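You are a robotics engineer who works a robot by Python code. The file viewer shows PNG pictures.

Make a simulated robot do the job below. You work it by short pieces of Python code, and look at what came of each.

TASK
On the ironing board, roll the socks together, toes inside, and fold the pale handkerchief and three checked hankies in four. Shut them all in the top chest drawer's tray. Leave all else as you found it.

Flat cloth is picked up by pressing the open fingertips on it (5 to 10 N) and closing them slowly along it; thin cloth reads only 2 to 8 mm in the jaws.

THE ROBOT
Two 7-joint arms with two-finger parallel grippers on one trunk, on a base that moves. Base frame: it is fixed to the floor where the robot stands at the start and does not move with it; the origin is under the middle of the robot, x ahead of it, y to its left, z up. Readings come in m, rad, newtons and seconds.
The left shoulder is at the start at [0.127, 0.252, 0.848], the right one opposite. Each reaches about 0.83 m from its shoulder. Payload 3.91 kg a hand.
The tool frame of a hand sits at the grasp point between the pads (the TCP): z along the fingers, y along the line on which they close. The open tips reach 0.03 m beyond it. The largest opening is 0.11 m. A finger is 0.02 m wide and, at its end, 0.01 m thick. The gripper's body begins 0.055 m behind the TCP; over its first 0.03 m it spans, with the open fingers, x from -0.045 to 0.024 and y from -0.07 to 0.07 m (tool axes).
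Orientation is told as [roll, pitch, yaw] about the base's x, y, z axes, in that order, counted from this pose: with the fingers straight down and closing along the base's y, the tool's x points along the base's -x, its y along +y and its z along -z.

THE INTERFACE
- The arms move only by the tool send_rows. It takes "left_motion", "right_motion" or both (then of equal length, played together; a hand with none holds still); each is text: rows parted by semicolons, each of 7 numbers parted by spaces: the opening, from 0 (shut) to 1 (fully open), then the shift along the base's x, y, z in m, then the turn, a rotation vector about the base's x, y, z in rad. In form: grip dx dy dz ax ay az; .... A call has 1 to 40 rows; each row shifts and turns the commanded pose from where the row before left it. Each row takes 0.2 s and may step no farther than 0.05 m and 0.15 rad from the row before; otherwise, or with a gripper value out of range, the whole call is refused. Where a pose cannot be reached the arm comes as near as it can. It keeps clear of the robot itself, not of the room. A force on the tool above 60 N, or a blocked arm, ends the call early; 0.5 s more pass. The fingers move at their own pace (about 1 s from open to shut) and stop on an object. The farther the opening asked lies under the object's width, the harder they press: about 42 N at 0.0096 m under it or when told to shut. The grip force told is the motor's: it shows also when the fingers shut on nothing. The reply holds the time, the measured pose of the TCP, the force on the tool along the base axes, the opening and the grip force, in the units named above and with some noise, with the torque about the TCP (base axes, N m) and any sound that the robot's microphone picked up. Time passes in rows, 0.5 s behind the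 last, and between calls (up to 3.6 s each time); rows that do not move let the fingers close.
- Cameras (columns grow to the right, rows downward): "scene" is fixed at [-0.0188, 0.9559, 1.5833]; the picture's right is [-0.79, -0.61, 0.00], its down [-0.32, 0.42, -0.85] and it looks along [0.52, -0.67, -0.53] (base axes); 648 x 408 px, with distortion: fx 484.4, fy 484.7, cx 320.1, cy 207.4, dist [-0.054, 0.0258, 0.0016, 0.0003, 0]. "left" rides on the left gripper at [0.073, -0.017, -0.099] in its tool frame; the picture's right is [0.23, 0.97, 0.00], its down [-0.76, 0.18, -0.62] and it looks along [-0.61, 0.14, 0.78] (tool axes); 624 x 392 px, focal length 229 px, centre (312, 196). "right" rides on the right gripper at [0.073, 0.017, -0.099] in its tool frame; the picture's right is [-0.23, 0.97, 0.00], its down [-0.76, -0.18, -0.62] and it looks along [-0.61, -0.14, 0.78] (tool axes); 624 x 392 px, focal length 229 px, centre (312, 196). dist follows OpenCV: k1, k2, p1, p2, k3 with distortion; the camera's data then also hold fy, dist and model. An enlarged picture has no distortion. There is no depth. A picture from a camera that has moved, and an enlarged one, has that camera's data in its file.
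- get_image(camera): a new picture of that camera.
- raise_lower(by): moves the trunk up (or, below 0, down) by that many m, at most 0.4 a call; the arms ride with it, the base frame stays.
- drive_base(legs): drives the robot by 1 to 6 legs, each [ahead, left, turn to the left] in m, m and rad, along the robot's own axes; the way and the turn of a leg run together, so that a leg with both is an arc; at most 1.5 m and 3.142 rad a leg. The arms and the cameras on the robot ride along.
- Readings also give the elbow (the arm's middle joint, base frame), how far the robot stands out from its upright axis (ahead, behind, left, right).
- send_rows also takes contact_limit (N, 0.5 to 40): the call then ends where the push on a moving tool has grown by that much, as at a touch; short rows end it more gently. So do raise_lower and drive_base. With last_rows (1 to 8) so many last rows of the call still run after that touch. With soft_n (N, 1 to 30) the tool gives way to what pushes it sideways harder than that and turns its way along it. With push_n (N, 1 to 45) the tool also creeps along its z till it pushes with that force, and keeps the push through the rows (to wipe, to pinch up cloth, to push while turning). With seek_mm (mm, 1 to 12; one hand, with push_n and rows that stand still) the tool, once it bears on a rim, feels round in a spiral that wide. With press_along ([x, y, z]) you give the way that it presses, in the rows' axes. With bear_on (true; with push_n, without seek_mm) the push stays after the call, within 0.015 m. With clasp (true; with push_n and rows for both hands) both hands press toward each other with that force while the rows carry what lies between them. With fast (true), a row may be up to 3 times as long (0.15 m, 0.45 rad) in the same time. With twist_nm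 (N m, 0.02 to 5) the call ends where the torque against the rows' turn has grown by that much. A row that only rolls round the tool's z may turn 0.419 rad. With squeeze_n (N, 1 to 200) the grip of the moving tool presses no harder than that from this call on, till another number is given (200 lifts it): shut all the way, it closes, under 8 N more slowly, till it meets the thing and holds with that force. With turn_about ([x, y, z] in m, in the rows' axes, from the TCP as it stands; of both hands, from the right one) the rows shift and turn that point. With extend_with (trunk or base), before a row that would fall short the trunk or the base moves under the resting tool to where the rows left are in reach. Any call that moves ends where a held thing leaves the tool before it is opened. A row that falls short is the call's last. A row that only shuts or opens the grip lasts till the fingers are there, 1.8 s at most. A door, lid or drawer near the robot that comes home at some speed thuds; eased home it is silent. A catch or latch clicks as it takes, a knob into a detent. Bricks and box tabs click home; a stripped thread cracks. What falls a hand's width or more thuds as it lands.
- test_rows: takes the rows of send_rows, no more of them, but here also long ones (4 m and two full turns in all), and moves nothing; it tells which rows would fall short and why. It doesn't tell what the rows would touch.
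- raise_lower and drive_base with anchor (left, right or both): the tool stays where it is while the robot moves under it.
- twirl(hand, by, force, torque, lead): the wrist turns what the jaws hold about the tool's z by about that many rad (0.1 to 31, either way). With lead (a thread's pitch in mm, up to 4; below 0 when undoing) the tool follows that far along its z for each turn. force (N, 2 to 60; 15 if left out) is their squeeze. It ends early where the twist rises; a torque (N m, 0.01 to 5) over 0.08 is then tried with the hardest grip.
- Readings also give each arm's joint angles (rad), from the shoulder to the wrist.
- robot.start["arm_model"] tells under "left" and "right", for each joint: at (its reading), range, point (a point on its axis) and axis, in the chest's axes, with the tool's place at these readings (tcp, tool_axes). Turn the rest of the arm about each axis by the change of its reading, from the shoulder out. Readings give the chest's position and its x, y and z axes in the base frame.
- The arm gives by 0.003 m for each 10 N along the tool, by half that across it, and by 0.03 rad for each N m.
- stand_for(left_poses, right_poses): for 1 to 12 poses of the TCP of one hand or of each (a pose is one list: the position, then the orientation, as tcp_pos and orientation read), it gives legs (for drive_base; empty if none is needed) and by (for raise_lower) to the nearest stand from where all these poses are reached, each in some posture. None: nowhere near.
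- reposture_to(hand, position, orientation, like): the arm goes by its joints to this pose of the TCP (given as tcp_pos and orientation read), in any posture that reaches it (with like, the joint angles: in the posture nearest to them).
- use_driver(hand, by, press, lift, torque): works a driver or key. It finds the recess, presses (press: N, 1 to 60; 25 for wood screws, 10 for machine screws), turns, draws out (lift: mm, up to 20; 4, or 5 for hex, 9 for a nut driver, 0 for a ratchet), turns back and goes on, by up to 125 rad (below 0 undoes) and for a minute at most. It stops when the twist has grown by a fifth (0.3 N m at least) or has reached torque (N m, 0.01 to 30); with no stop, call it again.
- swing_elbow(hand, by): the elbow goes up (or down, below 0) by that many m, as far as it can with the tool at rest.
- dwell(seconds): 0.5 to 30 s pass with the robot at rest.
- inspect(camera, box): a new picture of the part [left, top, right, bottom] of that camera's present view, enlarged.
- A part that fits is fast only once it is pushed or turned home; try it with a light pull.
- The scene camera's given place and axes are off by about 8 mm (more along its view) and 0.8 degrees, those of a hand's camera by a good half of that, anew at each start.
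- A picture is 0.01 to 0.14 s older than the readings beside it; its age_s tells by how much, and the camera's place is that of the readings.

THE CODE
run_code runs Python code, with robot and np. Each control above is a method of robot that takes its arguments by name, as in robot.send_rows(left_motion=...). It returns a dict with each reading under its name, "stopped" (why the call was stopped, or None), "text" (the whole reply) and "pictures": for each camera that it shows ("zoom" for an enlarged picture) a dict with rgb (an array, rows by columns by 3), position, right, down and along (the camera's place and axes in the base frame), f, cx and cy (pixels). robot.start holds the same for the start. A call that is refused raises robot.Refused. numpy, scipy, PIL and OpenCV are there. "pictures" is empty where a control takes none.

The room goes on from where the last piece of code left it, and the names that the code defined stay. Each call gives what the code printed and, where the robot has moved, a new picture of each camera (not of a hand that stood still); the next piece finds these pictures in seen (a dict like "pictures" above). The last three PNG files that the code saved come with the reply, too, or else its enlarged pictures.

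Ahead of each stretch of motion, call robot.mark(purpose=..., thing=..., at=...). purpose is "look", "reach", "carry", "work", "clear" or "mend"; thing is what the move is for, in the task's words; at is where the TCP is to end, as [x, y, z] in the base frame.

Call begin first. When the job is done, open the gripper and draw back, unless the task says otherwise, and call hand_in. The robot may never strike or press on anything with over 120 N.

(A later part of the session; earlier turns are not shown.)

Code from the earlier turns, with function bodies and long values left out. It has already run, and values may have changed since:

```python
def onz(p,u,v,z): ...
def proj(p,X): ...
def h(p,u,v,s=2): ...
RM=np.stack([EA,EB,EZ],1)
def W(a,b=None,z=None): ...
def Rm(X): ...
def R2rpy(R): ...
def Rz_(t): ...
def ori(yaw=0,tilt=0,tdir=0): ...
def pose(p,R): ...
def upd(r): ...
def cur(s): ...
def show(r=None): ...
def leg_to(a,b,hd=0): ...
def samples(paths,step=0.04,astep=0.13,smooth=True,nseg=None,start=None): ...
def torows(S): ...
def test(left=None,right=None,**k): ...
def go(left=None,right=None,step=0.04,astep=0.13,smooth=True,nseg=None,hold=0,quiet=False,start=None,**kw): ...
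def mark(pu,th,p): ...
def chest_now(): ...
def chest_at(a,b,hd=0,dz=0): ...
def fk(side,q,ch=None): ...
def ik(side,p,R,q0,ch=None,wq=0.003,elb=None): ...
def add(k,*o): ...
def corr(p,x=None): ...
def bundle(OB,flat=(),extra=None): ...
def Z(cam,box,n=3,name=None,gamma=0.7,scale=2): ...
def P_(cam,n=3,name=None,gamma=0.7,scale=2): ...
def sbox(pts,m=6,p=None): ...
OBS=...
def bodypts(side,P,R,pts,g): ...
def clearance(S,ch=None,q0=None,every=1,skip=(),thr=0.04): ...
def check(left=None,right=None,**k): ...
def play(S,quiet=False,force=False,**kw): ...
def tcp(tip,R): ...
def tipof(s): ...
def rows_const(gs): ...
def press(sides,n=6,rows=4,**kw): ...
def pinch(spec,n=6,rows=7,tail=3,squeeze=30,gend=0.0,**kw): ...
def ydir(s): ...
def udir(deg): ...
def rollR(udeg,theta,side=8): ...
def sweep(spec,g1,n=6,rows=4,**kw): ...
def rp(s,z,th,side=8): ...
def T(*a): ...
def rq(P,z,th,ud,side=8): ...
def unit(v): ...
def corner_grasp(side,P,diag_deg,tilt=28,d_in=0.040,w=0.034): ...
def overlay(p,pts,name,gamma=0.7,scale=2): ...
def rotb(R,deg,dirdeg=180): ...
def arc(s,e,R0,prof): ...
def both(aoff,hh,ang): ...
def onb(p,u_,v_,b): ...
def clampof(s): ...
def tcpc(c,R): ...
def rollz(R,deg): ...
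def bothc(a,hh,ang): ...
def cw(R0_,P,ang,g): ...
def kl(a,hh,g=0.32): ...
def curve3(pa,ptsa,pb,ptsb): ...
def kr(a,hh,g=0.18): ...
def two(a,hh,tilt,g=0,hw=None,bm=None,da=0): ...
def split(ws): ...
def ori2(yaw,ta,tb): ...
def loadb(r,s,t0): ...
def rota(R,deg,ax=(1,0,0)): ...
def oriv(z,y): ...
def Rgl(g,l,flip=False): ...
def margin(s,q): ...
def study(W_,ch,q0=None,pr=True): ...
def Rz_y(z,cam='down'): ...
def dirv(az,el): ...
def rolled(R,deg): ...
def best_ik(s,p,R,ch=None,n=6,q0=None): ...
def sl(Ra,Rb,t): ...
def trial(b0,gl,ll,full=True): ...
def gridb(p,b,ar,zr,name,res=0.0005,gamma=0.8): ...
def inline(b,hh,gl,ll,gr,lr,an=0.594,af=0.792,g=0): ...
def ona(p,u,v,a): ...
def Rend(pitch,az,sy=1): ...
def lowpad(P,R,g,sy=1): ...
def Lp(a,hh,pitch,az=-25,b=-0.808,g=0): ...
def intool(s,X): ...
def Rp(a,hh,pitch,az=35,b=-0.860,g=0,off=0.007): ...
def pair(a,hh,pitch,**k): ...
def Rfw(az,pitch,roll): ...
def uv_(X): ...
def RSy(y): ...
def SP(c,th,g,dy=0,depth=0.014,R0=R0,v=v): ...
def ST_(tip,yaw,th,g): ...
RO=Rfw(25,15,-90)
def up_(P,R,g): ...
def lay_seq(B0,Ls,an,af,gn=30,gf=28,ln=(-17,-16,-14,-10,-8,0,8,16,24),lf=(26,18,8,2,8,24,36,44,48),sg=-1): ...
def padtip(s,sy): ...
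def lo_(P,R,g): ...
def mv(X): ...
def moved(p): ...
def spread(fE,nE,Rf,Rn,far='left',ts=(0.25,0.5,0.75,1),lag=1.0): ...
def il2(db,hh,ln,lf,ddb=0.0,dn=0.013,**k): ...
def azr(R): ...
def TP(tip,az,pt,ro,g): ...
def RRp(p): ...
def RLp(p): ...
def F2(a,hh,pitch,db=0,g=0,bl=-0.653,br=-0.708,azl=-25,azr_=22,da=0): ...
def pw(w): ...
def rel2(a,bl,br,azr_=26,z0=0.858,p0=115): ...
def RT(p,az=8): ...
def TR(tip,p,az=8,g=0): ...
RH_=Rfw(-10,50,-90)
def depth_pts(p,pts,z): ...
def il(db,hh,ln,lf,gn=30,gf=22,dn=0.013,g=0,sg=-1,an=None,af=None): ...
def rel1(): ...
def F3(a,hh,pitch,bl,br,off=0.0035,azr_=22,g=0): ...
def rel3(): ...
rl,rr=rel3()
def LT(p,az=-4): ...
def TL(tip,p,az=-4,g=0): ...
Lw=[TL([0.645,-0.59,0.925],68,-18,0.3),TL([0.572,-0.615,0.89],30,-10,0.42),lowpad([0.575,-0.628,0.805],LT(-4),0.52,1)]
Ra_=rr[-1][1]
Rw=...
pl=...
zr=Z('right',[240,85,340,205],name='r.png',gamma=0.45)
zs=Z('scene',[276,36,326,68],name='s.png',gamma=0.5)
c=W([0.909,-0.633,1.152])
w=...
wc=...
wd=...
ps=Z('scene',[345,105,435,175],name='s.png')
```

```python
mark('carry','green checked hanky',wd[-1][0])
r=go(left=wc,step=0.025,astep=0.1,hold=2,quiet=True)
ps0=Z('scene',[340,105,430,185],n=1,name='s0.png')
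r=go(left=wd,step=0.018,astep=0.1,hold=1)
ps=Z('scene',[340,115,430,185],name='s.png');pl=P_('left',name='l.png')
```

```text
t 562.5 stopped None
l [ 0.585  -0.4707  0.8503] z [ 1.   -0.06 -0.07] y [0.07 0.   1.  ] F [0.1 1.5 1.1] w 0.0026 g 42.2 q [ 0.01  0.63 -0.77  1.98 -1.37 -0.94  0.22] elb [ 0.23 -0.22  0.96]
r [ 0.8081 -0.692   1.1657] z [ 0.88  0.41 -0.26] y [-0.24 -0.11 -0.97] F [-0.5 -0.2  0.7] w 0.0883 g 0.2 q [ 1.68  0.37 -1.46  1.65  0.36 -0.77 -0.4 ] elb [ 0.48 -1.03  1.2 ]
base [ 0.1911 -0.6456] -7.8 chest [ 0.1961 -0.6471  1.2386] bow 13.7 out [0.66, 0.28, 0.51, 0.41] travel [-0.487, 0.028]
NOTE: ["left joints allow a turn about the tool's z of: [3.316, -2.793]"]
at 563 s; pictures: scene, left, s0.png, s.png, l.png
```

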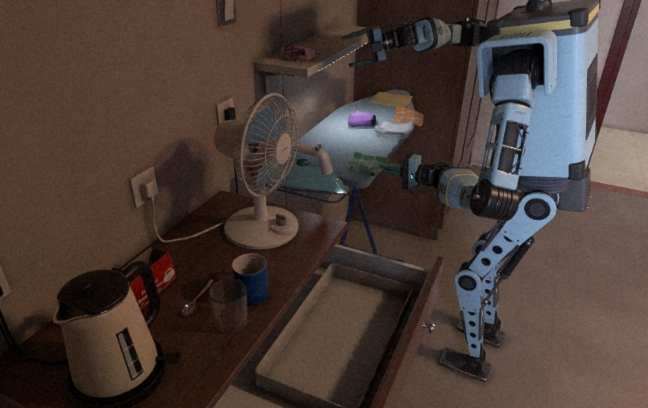

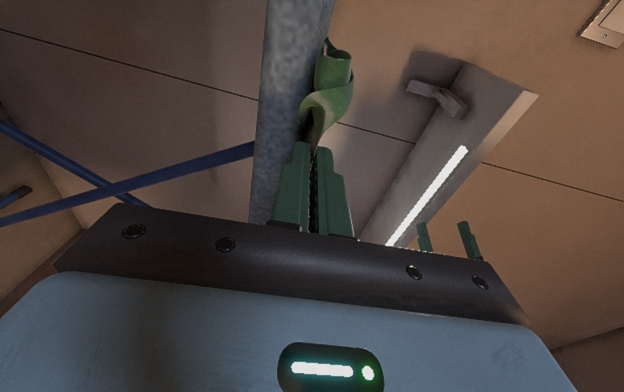

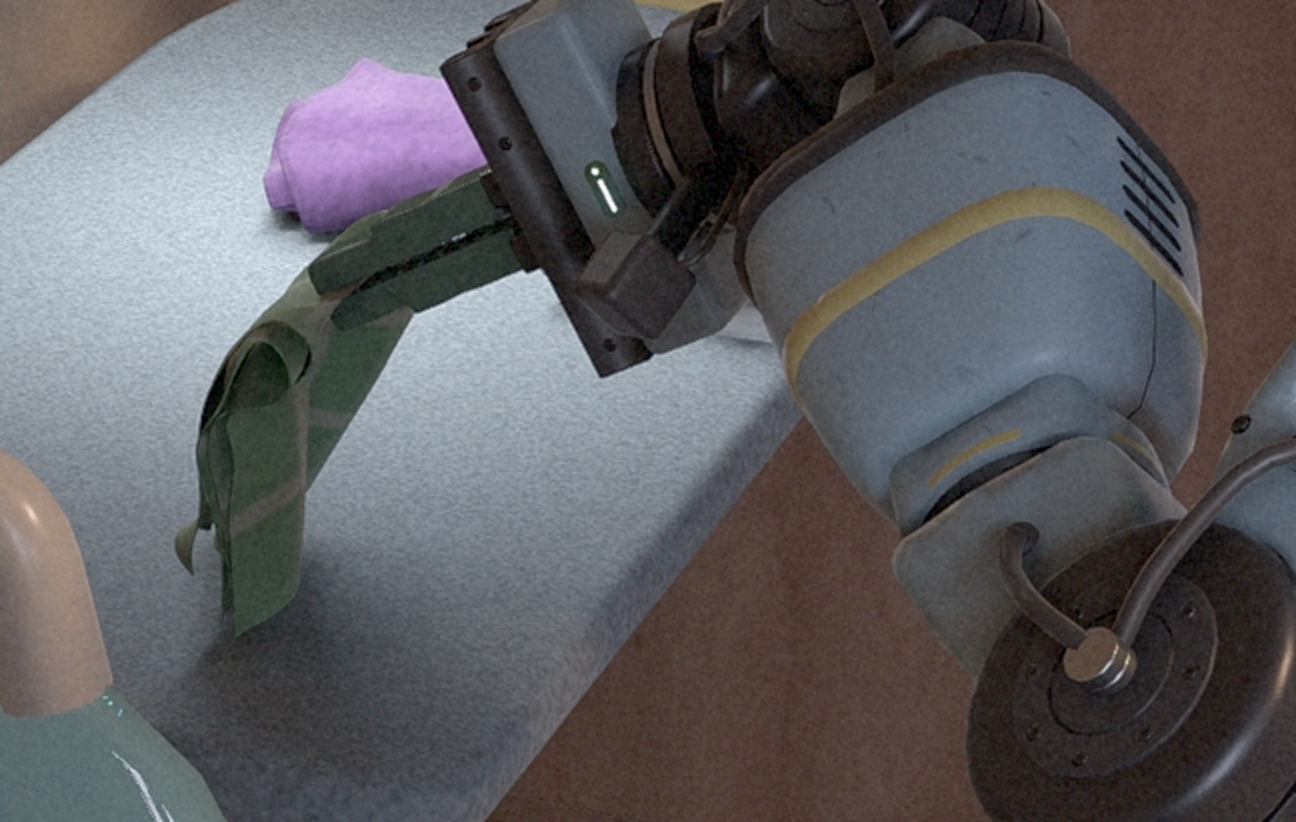

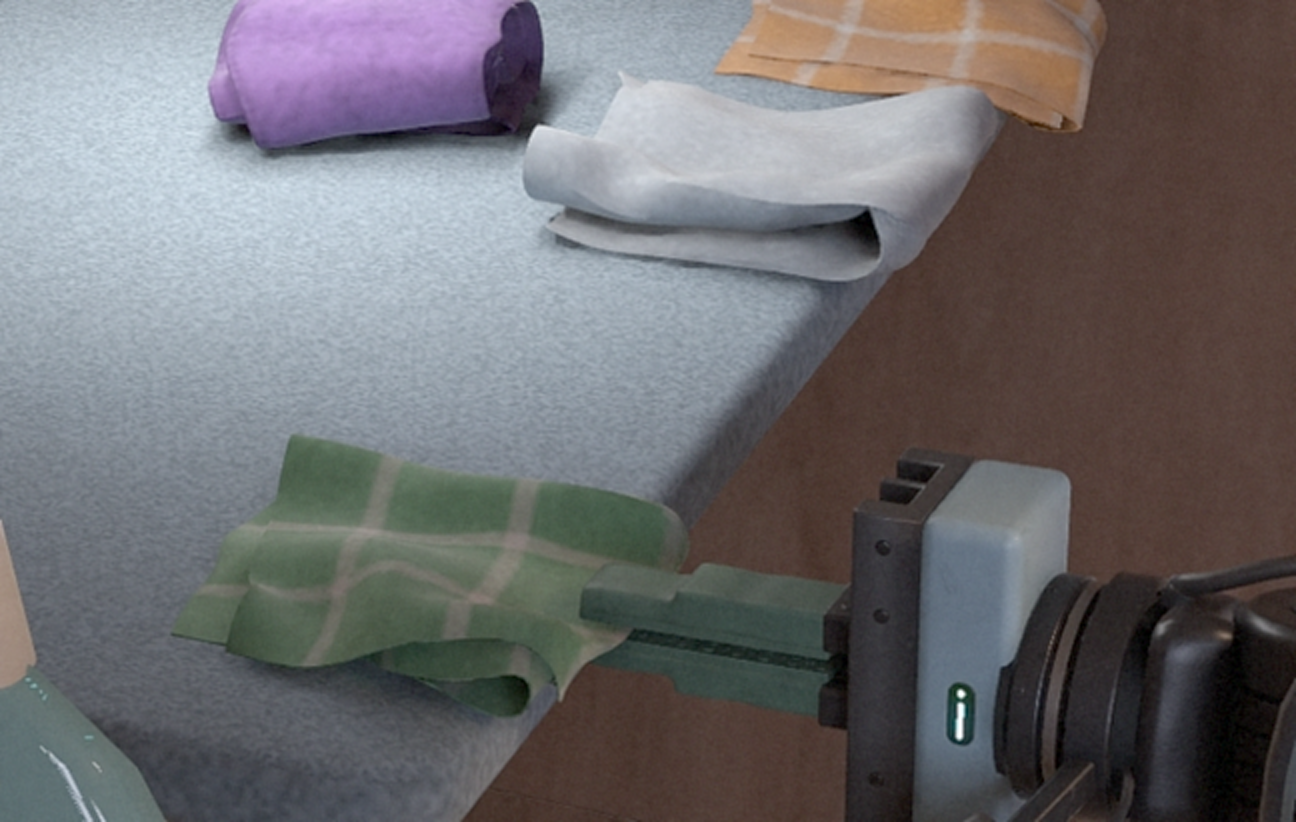

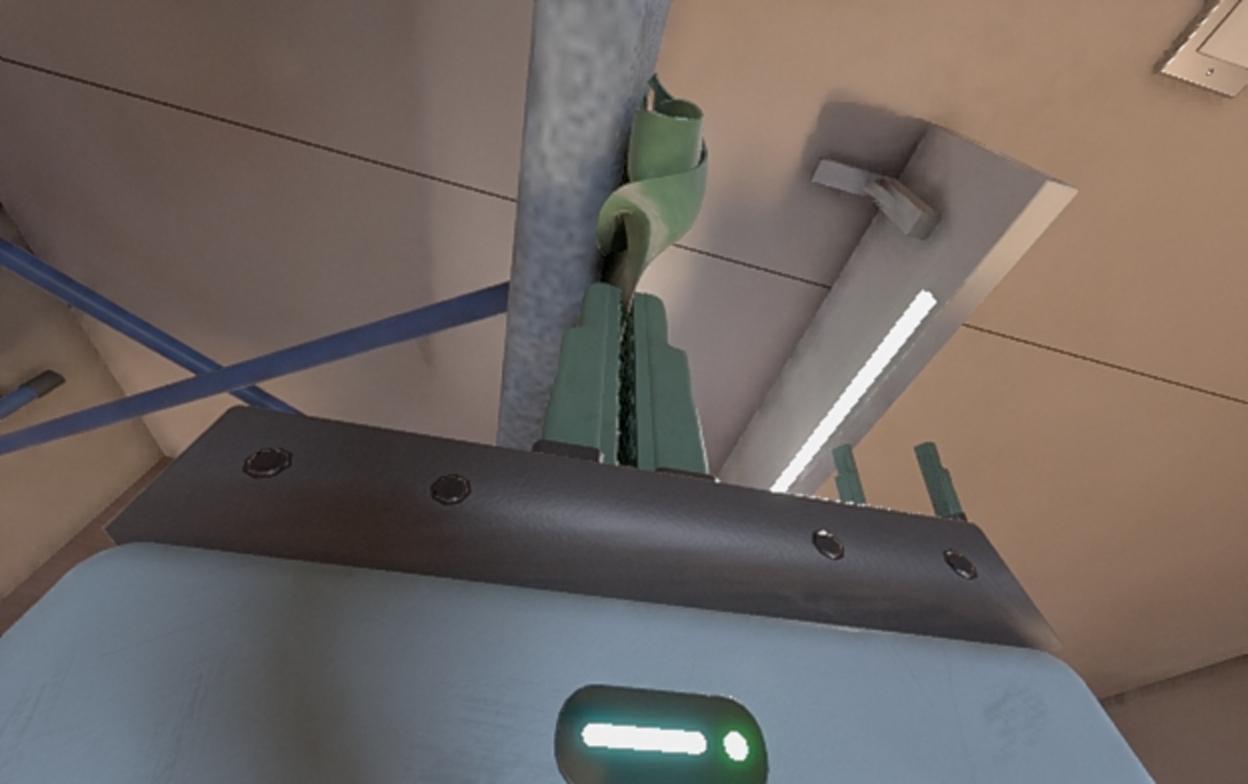

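```python
OBS['green']=([0.595,-0.535,0.83],[0.725,-0.41,0.862]);OBS['orange']=([0.595,-1.05,0.82],[0.73,-0.91,0.865])
w=[TL([0.615,-0.472,0.846],3,-3,0.32),TL([0.578,-0.470,0.846],3,-3,0.4)]
RW_=Rfw(-92,18,0);R0_=LT(3,-3)
w2=[(tcp([0.565,-0.485,0.90],sl(R0_,RW_,0.25)),sl(R0_,RW_,0.25),0.35),(tcp([0.61,-0.53,0.99],sl(R0_,RW_,0.65)),sl(R0_,RW_,0.65),0.3),(tcp([0.68,-0.54,1.035],RW_),RW_,0.3)]
PX=[0.929,-0.609]
wr=[up_([0.88,-0.64,1.19],RO,0.8),up_([0.92,-0.615,1.185],RO,0.8),up_(PX+[1.168],RO,0.8)]
print(check(right=wr+[up_(PX+[1.157],RO,0.8)]))
print(check(left=w+w2,right=[(None,),(None,)]+wr))
# body's front corners against the shelf
p_,R_,_=up_(PX+[1.157],RO,0.8);Rr=RM.T@R_
print([(p_+Rr@[x,y,-0.055]).round(3) for x in (0.024,-0.045) for y in (-0.02,0.0,0.02)])
```

```text
TEST 6 rows: every row is in reach
right ik err 0.0000 q [ 1.65  0.03 -1.49  1.06  0.34 -0.51 -0.46] elb [ 0.51 -0.92  1.18]
left ik err 0.0000 q [ 0.01  0.63 -0.77  1.98 -1.37 -0.94  0.21] elb [ 0.23 -0.22  0.96]
hands (0.307, 'body', 'body', 2)
near: {('right', 'shelf'): (0.011, 'body', 6), ('left', 'green'): (0.004, 'fing', 6)}
True
TEST 22 rows: every row is in reach
left ik err 0.0001 q [ 2.12  0.95 -2.41  1.72 -2.86 -0.77  1.02] elb [ 0.49 -0.17  1.28]
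right ik err 0.0000 q [ 1.67  0.03 -1.5   1.07  0.37 -0.52 -0.47] elb [ 0.51 -0.93  1.19]
hands (0.134, 'fing', 'body', 22)
near: {('left', 'green'): (0.004, 'fing', 0), ('left', 'fan'): (0.032, 'fore', 22), ('right', 'shelf'): (0.011, 'body', 22)}
True
[array([ 0.859, -0.668,  1.156]), array([ 0.854, -0.67 ,  1.136]), array([ 0.85 , -0.672,  1.117]), array([ 0.83 , -0.606,  1.156]), array([ 0.825, -0.608,  1.136]), array([ 0.821, -0.61 ,  1.117])]
at 563 s; pictures: scene
```

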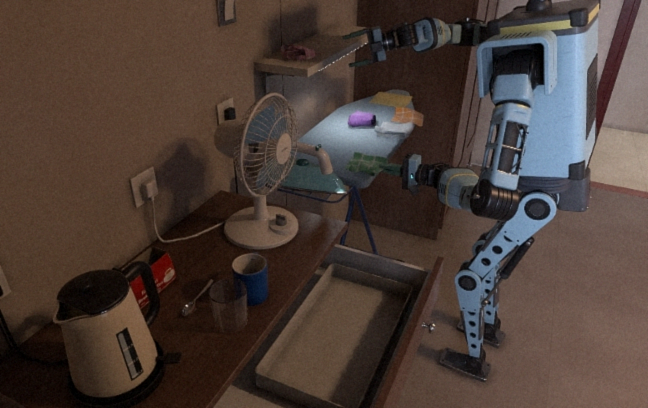

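```python
RO2=Rfw(17,15,-90)
p_,R_,_=up_(PX+[1.157],RO2,0.8);Rr=RM.T@R_
print([(p_+Rr@[x,y,-0.055]).round(3) for x in (0.024,) for y in (-0.02,0.0,0.02)])
wr=[up_([0.88,-0.635,1.19],RO2,0.8),up_([0.92,-0.613,1.185],RO2,0.8),up_(PX+[1.168],RO2,0.8)]
Rq_=Rfw(-70,62,-75)
w2=[TL([0.58,-0.475,0.91],35,-10,0.35),(tcp([0.615,-0.50,0.96],sl(LT(70,-25),Rq_,0.3)),sl(LT(70,-25),Rq_,0.3),0.3),(tcp([0.64,-0.515,0.985],Rq_),Rq_,0.3)]
w3=[TP([0.67,-0.53,1.015],-82,42,-15,0.3),TP([0.69,-0.545,1.04],-90,18,0,0.3)]
print(check(left=w+w2+w3,right=[(None,),(None,)]+wr+[(None,),(None,)],astep=0.145))
```

```text
[array([ 0.852, -0.658,  1.156]), array([ 0.847, -0.659,  1.136]), array([ 0.842, -0.661,  1.117])]
TEST 37 rows: left hand would fall short: row 7, 8, 9, 10 (row 7: joint 4 at its end (1 is at the shoulder); short by 0.011 m and 0.122 rad; another posture of the arm reaches the last pose; with extend_with the robot looks for a place from which the rows are in reach)
left ik err 0.0130 q [ 0.72  0.05  0.32  1.72  1.32 -1.95  2.13] elb [ 0.43 -0.4   0.95]
right ik err 0.0000 q [ 1.65 -0.02 -1.47  1.07  0.24 -0.7  -0.35] elb [ 0.51 -0.91  1.18]
hands (0.105, 'fing', 'body', 38)
near: {('left', 'green'): (0.004, 'fing', 0), ('right', 'shelf'): (0.018, 'body', 26)}
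False
at 563 s; pictures: scene
```

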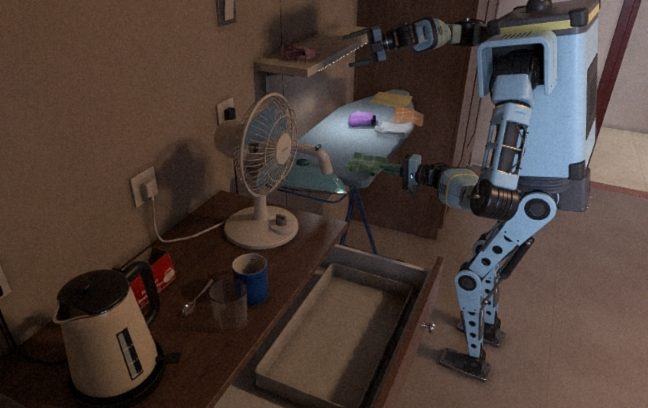

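```python
w=[TL([0.615,-0.472,0.846],3,-3,0.32),TL([0.58,-0.470,0.846],3,-3,0.4)]
w2=[TL([0.60,-0.485,0.905],13,-6,0.3),TL([0.675,-0.54,0.935],48,-22,0.3),(tcp([0.68,-0.555,0.975],Rq_),Rq_,0.3)]
w3=[TP([0.685,-0.55,1.01],-82,42,-15,0.3),TP([0.69,-0.545,1.04],-90,18,0,0.3)]
ok=check(left=w+w2+w3,right=[(None,),(None,)]+wr+[(None,),(None,)],astep=0.145)
if ok:
    mark('clear','green checked hanky',w[-1][0])
    r=go(left=w,step=0.02,nseg=[3,0],quiet=True)
    mark('reach','pink checked hanky',up_(PX+[1.158],RO2,0.8)[0])
    r=go(left=w2,right=wr,step=0.035,astep=0.145,quiet=True)
    r=go(right=[up_(PX+[1.152],RO2,0.8)],step=0.005,contact_limit=2)
    print(padtip('right',-1))
    zs=Z('scene',[285,32,340,68],name='s.png',gamma=0.5);pl=P_('left',name='l.png')
```

```text
TEST 38 rows: every row is in reach
left ik err 0.0001 q [ 0.74 -0.    0.37  1.72  1.27 -2.01  2.11] elb [ 0.43 -0.41  0.96]
right ik err 0.0000 q [ 1.65 -0.02 -1.47  1.07  0.24 -0.7  -0.35] elb [ 0.51 -0.91  1.18]
hands (0.065, 'body', 'body', 24)
near: {('left', 'green'): (0.004, 'fing', 0), ('right', 'shelf'): (0.018, 'body', 26)}
t 570.8 stopped stopped in row 4 (right hand): the force on the tool changed by as much as was asked; the commanded pose now lies on the row's line, as far along as the tool got
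l [ 0.6751 -0.5415  1.0012] z [ 0.15 -0.44 -0.88] y [-0.54  0.71 -0.45] F [0.1 1.1 0.4] w 0.0326 g 0.0 q [ 0.82  0.46 -0.39  1.96  0.98 -1.79  1.5 ] elb [ 0.45 -0.29  0.99]
r [ 0.8906 -0.6206  1.1229] z [ 0.92  0.28 -0.25] y [-0.25 -0.07 -0.97] F [-0.1 -0.1  2.3] w 0.0883 g 0.6 q [ 1.62 -0.03 -1.44  1.06  0.2  -0.7  -0.35] elb [ 0.51 -0.91  1.17]
base [ 0.1911 -0.6456] -7.8 chest [ 0.1964 -0.6471  1.2379] bow 13.8 out [0.74, 0.28, 0.46, 0.31] travel [-0.486, 0.028]
NOTE: ["right joints allow a turn about the tool's z of: [2.094, -2.443]", "stopped in row 4 (right hand): the force on the tool changed by as much as was asked; the commanded pose now lies on the row's line, as far along as the tool got"]
[ 0.9292 -0.609   1.1579]
at 571 s; pictures: scene, right, left, s.png, l.png
```

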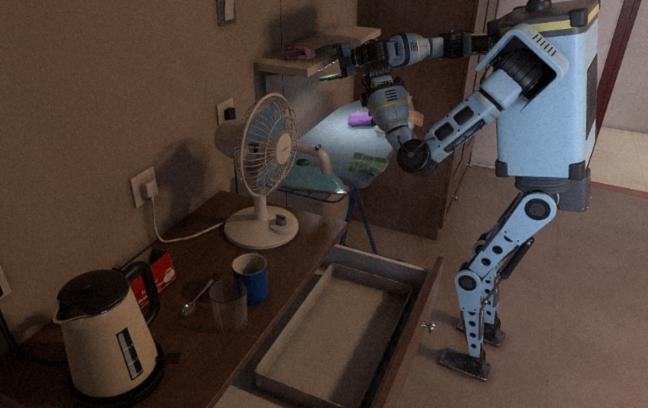

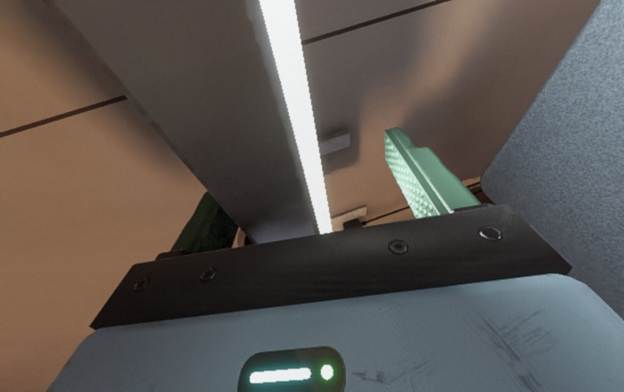

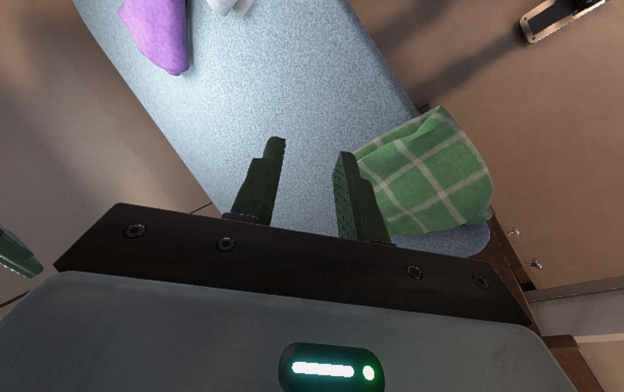

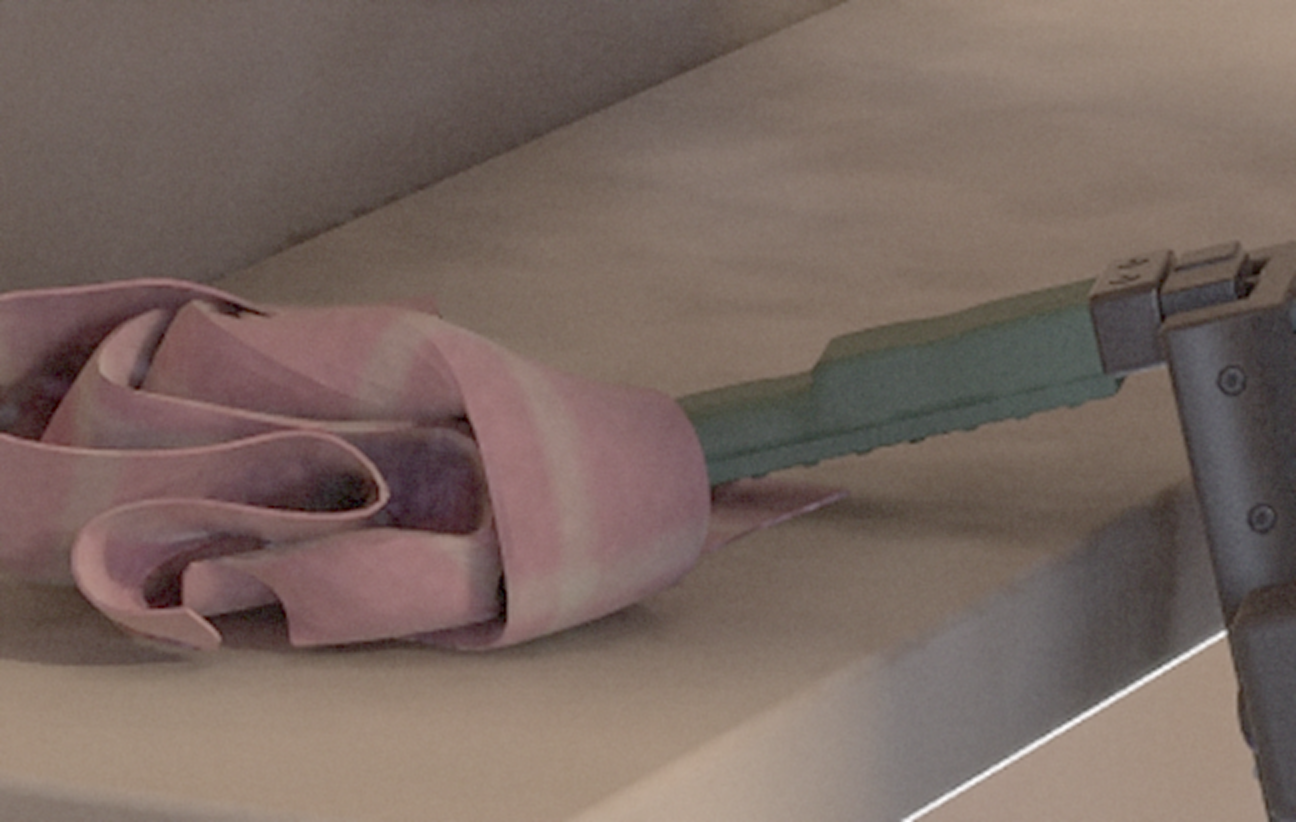

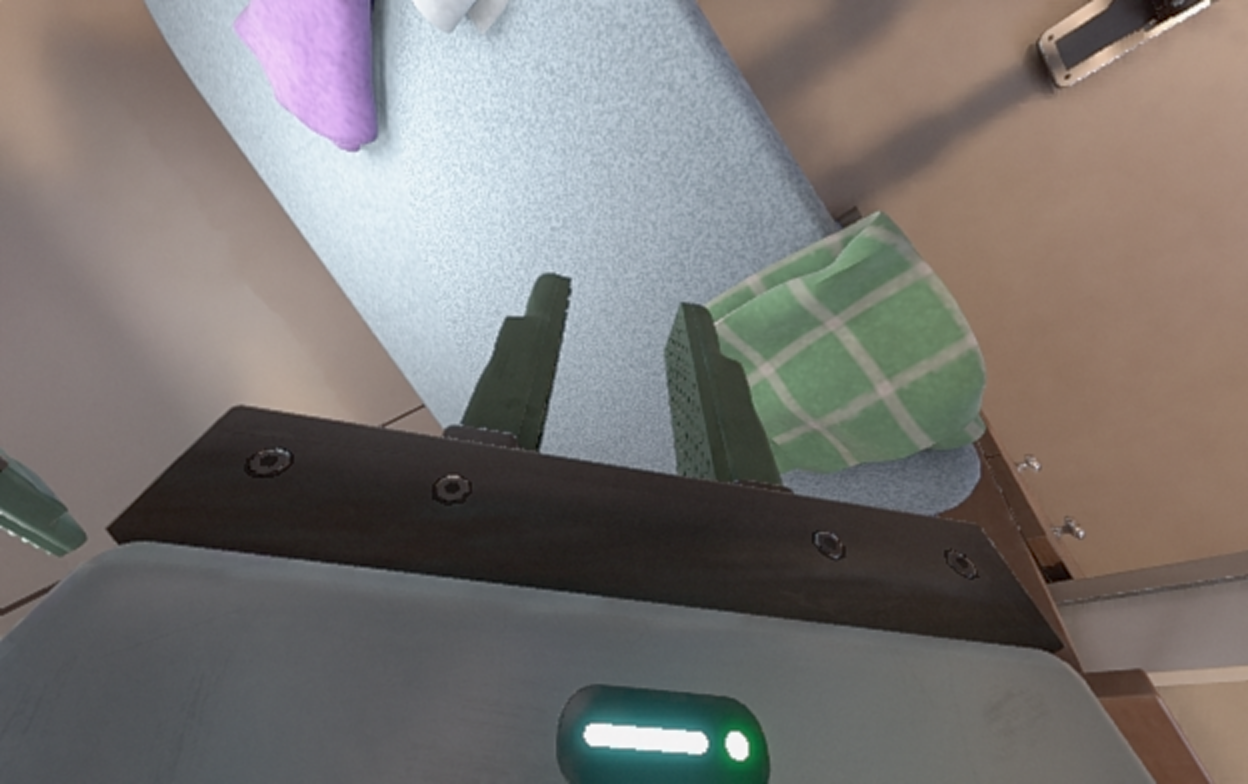

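```python
wd_=[up_([0.868,-0.635,1.158],RO2,0.8)]
print(check(right=wd_))
mark('work','pink checked hanky',wd_[0][0])
r=go(right=wd_,step=0.009,push_n=2.5,press_along=[0,0,-1])
print(padtip('right',-1))
zr=Z('right',[190,100,340,230],name='r.png',gamma=0.5);zs=Z('scene',[295,32,350,68],name='s.png',gamma=0.5)
```

```text
TEST 2 rows: every row is in reach
right ik err 0.0000 q [ 1.58  0.16 -1.44  1.47  0.15 -0.9  -0.3 ] elb [ 0.5  -0.97  1.16]
left ik err 0.0000 q [ 0.82  0.46 -0.39  1.97  0.98 -1.79  1.51] elb [ 0.45 -0.29  0.99]
hands (0.061, 'body', 'body', 2)
near: {('right', 'shelf'): (0.018, 'body', 0)}
True
t 572.9 stopped None
l [ 0.6753 -0.5416  1.0013] z [ 0.16 -0.44 -0.88] y [-0.54  0.71 -0.45] F [0.2 1.2 0.1] w 0.0326 g 0.0 q [ 0.82  0.46 -0.39  1.96  0.98 -1.79  1.5 ] elb [ 0.45 -0.29  0.99]
r [ 0.8292 -0.6464  1.1233] z [ 0.92  0.28 -0.26] y [-0.25 -0.08 -0.96] F [-0.2 -0.3  1.4] w 0.0883 g 0.2 q [ 1.57  0.16 -1.44  1.47  0.16 -0.91 -0.31] elb [ 0.5  -0.97  1.16]
base [ 0.1911 -0.6456] -7.8 chest [ 0.1965 -0.6472  1.2379] bow 13.8 out [0.68, 0.28, 0.46, 0.34] travel [-0.486, 0.028]
NOTE: ["right joints allow a turn about the tool's z of: [2.443, -4.014]"]
[ 0.868  -0.6344  1.158 ]
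at 573 s; pictures: scene, right, r.png, s.png
```

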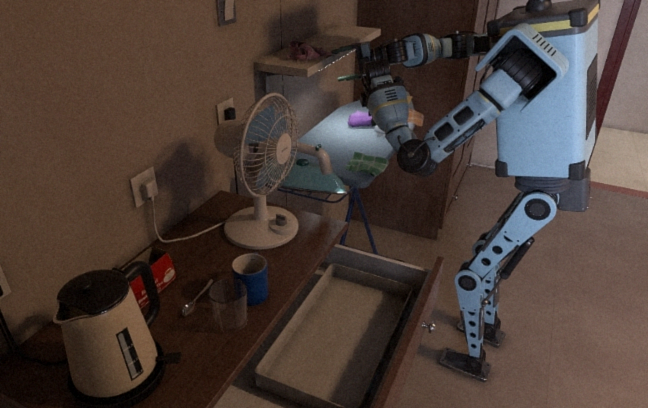

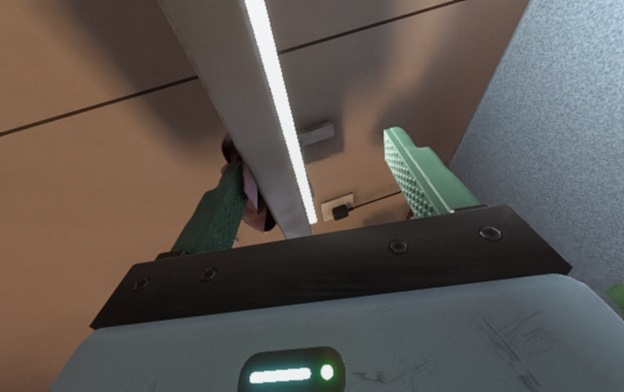

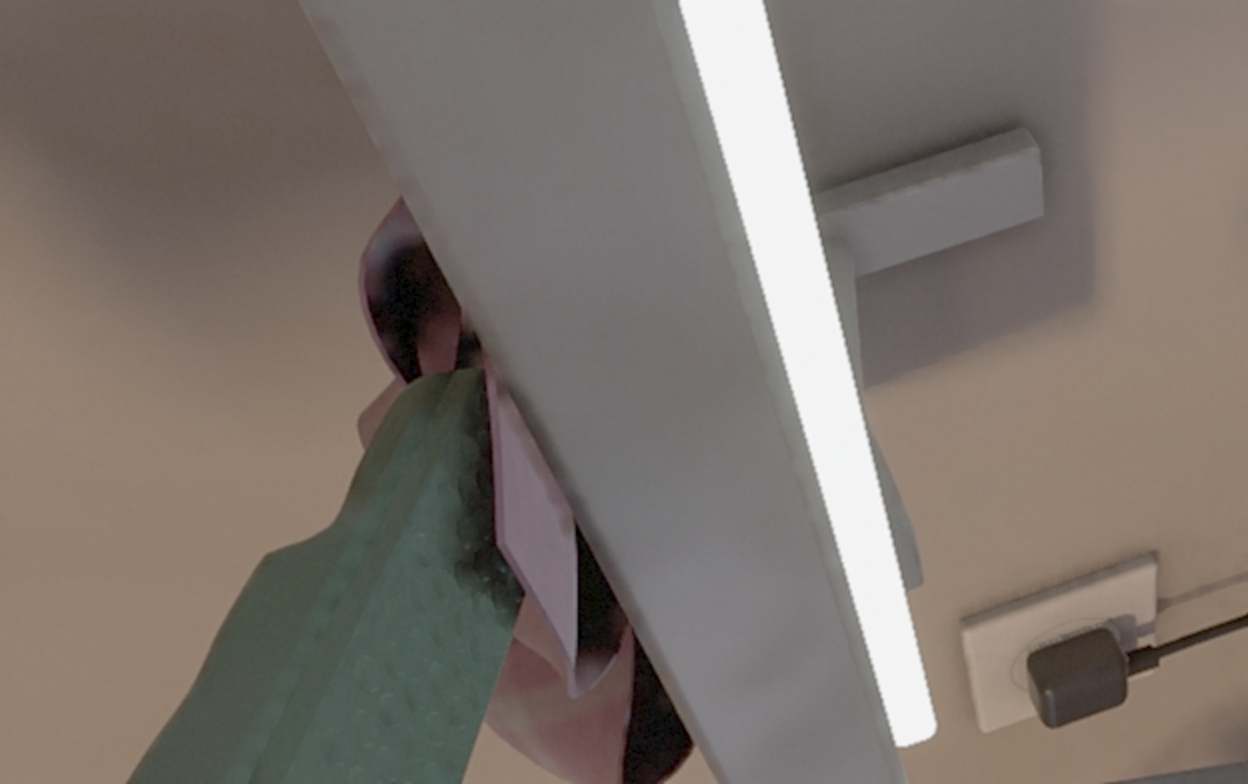

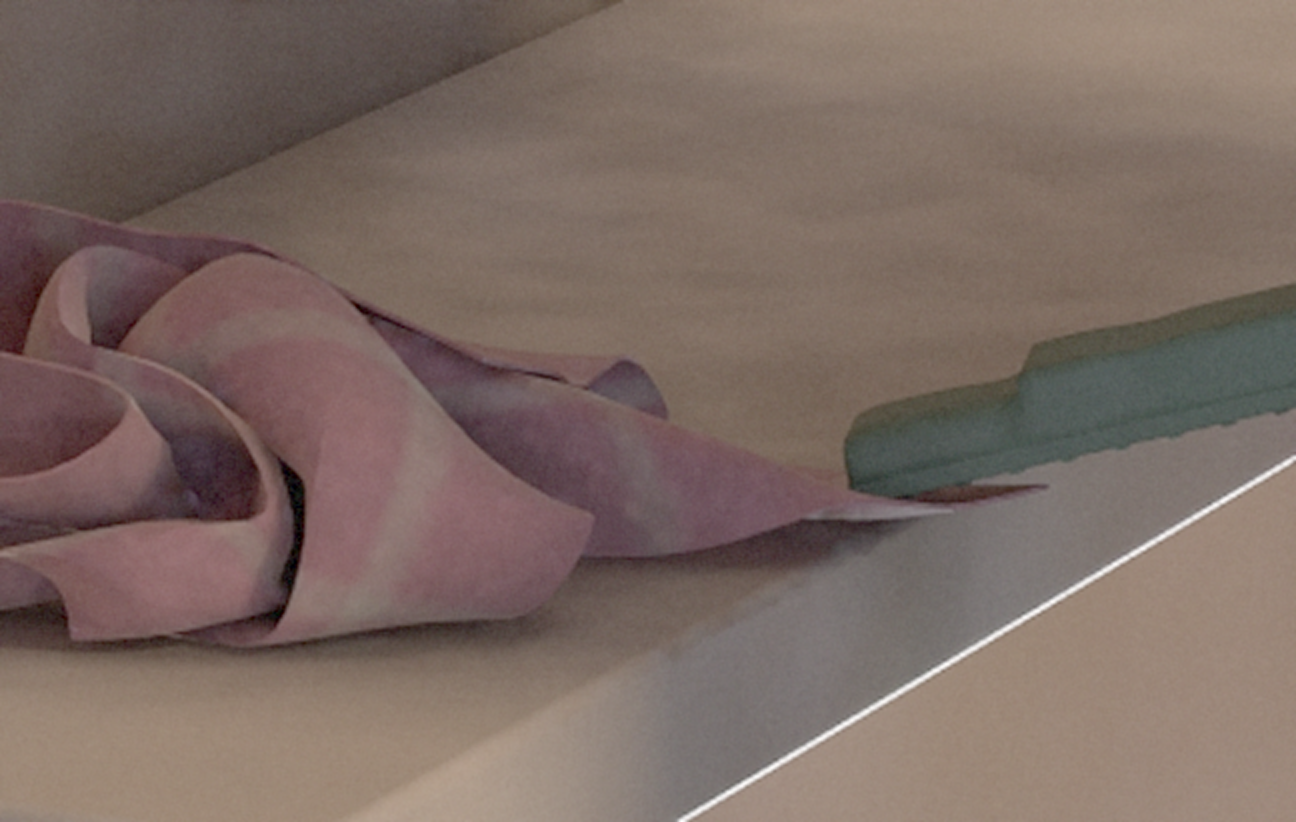

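```python
cP=T(h(zr,497,542),h(zs,1048,487));print(cP,T(h(zr,575,694),h(zs,953,511)))
bb=-0.6365
w=[up_([0.865,-0.6355,1.1575],RO2,0.55),up_([0.8615,-0.636,1.1578],RO2,0.36),up_([0.858,bb,1.1585],RO2,0.2),up_([0.856,bb,1.1595],RO2,0.07),up_([0.8555,bb,1.160],RO2,0)]
mark('reach','pink checked hanky',w[-1][0])
r=go(right=w,step=0.012,nseg=[2,2,2,1,1],hold=3)
print(padtip('right',-1))
zr=Z('right',[240,100,390,230],name='r.png',gamma=0.5);zs=Z('scene',[300,32,355,68],name='s.png',gamma=0.5)
```

```text
(array([ 0.843 , -0.6494,  1.1565]), [0.0009, 0.0009]) (array([ 0.8462, -0.6193,  1.1592]), [0.0009, 0.0009])
t 575.7 stopped None
l [ 0.6753 -0.5415  1.0017] z [ 0.16 -0.44 -0.88] y [-0.54  0.71 -0.45] F [-0.   1.2  0.4] w 0.0326 g 0.0 q [ 0.82  0.46 -0.39  1.96  0.98 -1.79  1.5 ] elb [ 0.46 -0.29  0.99]
r [ 0.8291 -0.6451  1.1675] z [ 0.92  0.28 -0.26] y [-0.25 -0.07 -0.97] F [-0.7 -0.4  1.3] w 0.0016 g 41.7 q [ 1.64  0.16 -1.4   1.48  0.25 -0.94 -0.37] elb [ 0.51 -0.97  1.18]
base [ 0.1911 -0.6456] -7.8 chest [ 0.1965 -0.6471  1.238 ] bow 13.8 out [0.67, 0.28, 0.46, 0.34] travel [-0.486, 0.028]
NOTE: ["right joints allow a turn about the tool's z of: [2.443, -2.967]"]
[ 0.857  -0.6366  1.1605]
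at 576 s; pictures: scene, right, r.png, s.png
```

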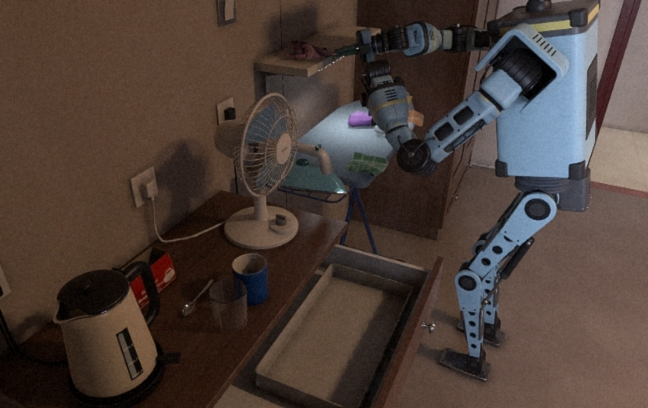

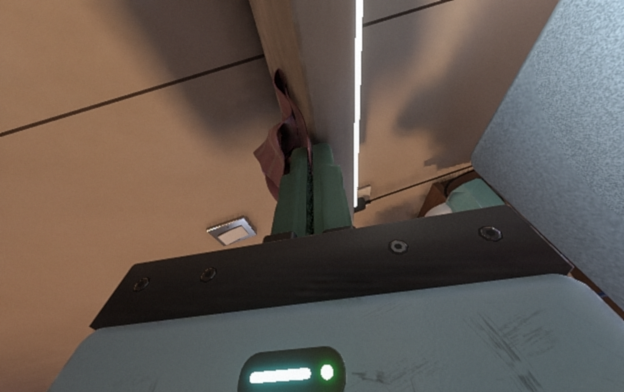

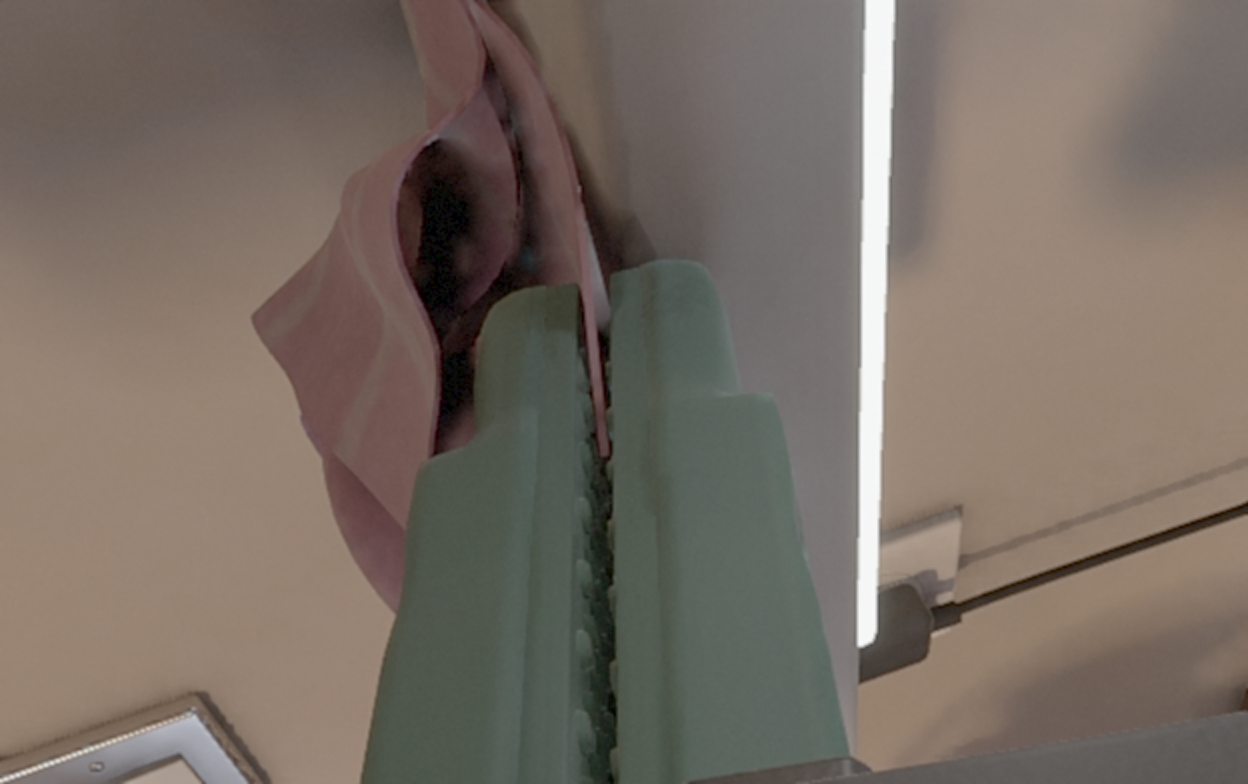

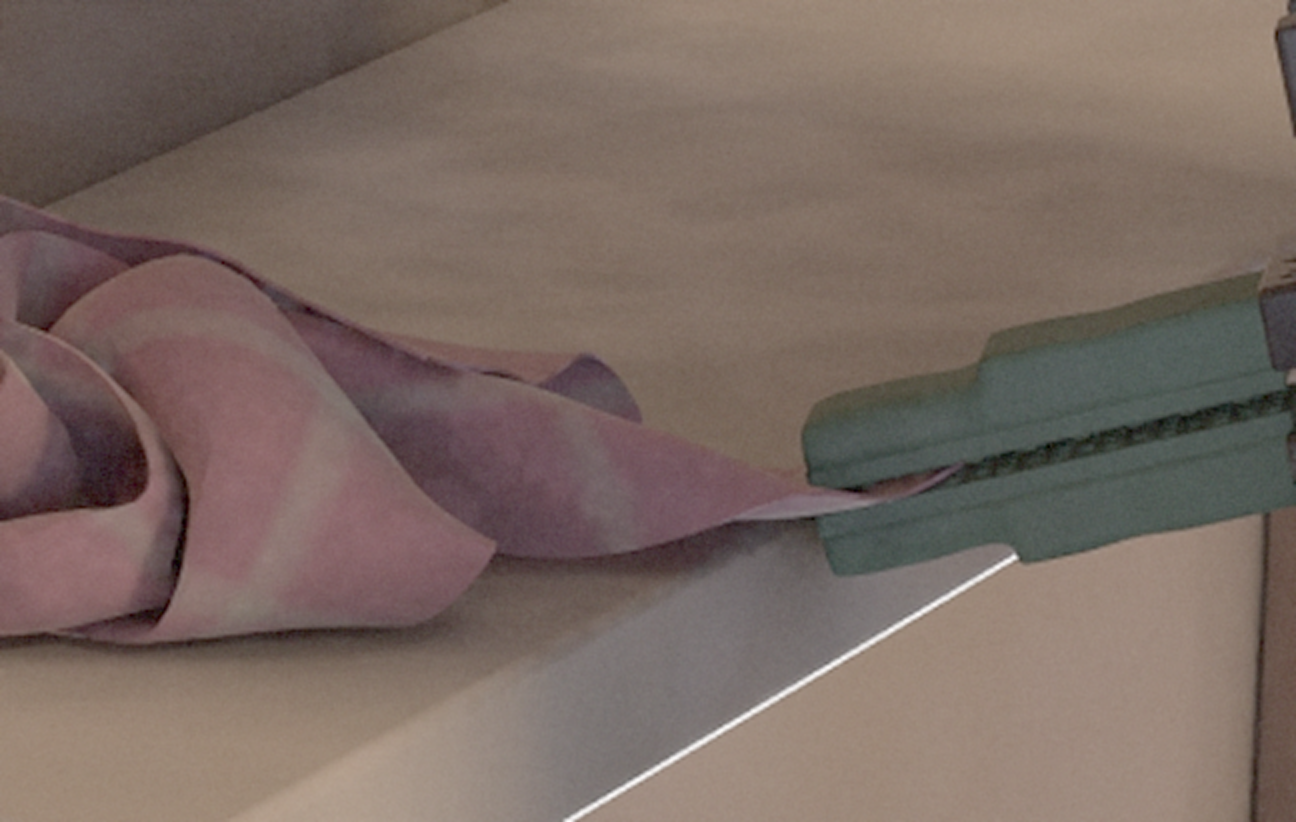

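```python
w=[(tcp([0.838,-0.66,1.20],sl(RO2,RH_,0.15)),sl(RO2,RH_,0.15),0),(tcp([0.795,-0.705,1.285],sl(RO2,RH_,0.5)),sl(RO2,RH_,0.5),0),(tcp([0.74,-0.74,1.305],sl(RO2,RH_,0.8)),sl(RO2,RH_,0.8),0),(tcp([0.72,-0.74,1.27],RH_),RH_,0),(tcp([0.735,-0.735,1.235],RH_),RH_,0)]
Rl0=cur('left')[1];Rl1=Rfw(-82,42,-15);Rl2=Rfw(-86,18,0)
wl=[(tcp([0.675,-0.545,0.985],sl(Rl0,Rl1,0.35)),sl(Rl0,Rl1,0.35),0.3),(tcp([0.675,-0.535,1.005],Rl1),Rl1,0.3),(tcp([0.685,-0.535,1.025],sl(Rl1,Rl2,0.5)),sl(Rl1,Rl2,0.5),0.3),(tcp([0.70,-0.545,1.035],sl(Rl1,Rl2,0.8)),sl(Rl1,Rl2,0.8),0.3),(tcp([0.705,-0.555,1.04],Rl2),Rl2,0.3)]
if check(right=w,left=wl):
    mark('carry','pink checked hanky',w[-1][0])
    r=go(right=w,left=wl,step=0.022,astep=0.11,hold=3)
    upd(robot.dwell(seconds=3))
    ps=Z('scene',[310,10,430,140],n=1,name='s.png',gamma=0.6);pr=Z('right',[300,0,500,180],n=1,name='r.png',gamma=0.55);pl=P_('left',n=1,name='l.png')
```

```text
TEST 13 rows: every row is in reach
left ik err 0.0000 q [ 0.69  0.2   0.16  1.73  1.41 -1.71  2.19] elb [ 0.42 -0.35  0.95]
right ik err 0.0000 q [ 1.93  0.19 -1.2   1.62  0.99 -1.83 -0.29] elb [ 0.5  -0.98  1.28]
hands (0.072, 'body', 'body', 0)
near: {('right', 'shelf'): (0.032, 'fing', 0)}
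t 579.8 stopped None
l [ 0.7034 -0.5265  1.0487] z [ 0.07 -0.95 -0.31] y [-1.   -0.07  0.  ] F [-0.1  1.   0.5] w 0.0326 g 0.1 q [ 0.67  0.33  0.03  1.73  1.53 -1.56  2.2 ] elb [ 0.42 -0.31  0.96]
r [ 0.7155 -0.7318  1.2571] z [ 0.63 -0.11 -0.77] y [-0.75  0.13 -0.64] F [-0.4 -0.6  0.8] w 0.0016 g 42.3 q [ 2.04  0.22 -1.32  1.62  1.1  -1.73 -0.24] elb [ 0.49 -0.99  1.31]
base [ 0.191  -0.6456] -7.8 chest [ 0.197  -0.6472  1.2376] bow 14.0 out [0.56, 0.28, 0.44, 0.36] travel [-0.486, 0.028]
NOTE: ["left joints allow a turn about the tool's z of: [5.061, -0.873]", "right joints allow a turn about the tool's z of: [3.316, -2.793]"]
at 585 s; pictures: scene, right, left, s.png, r.png, l.png
```

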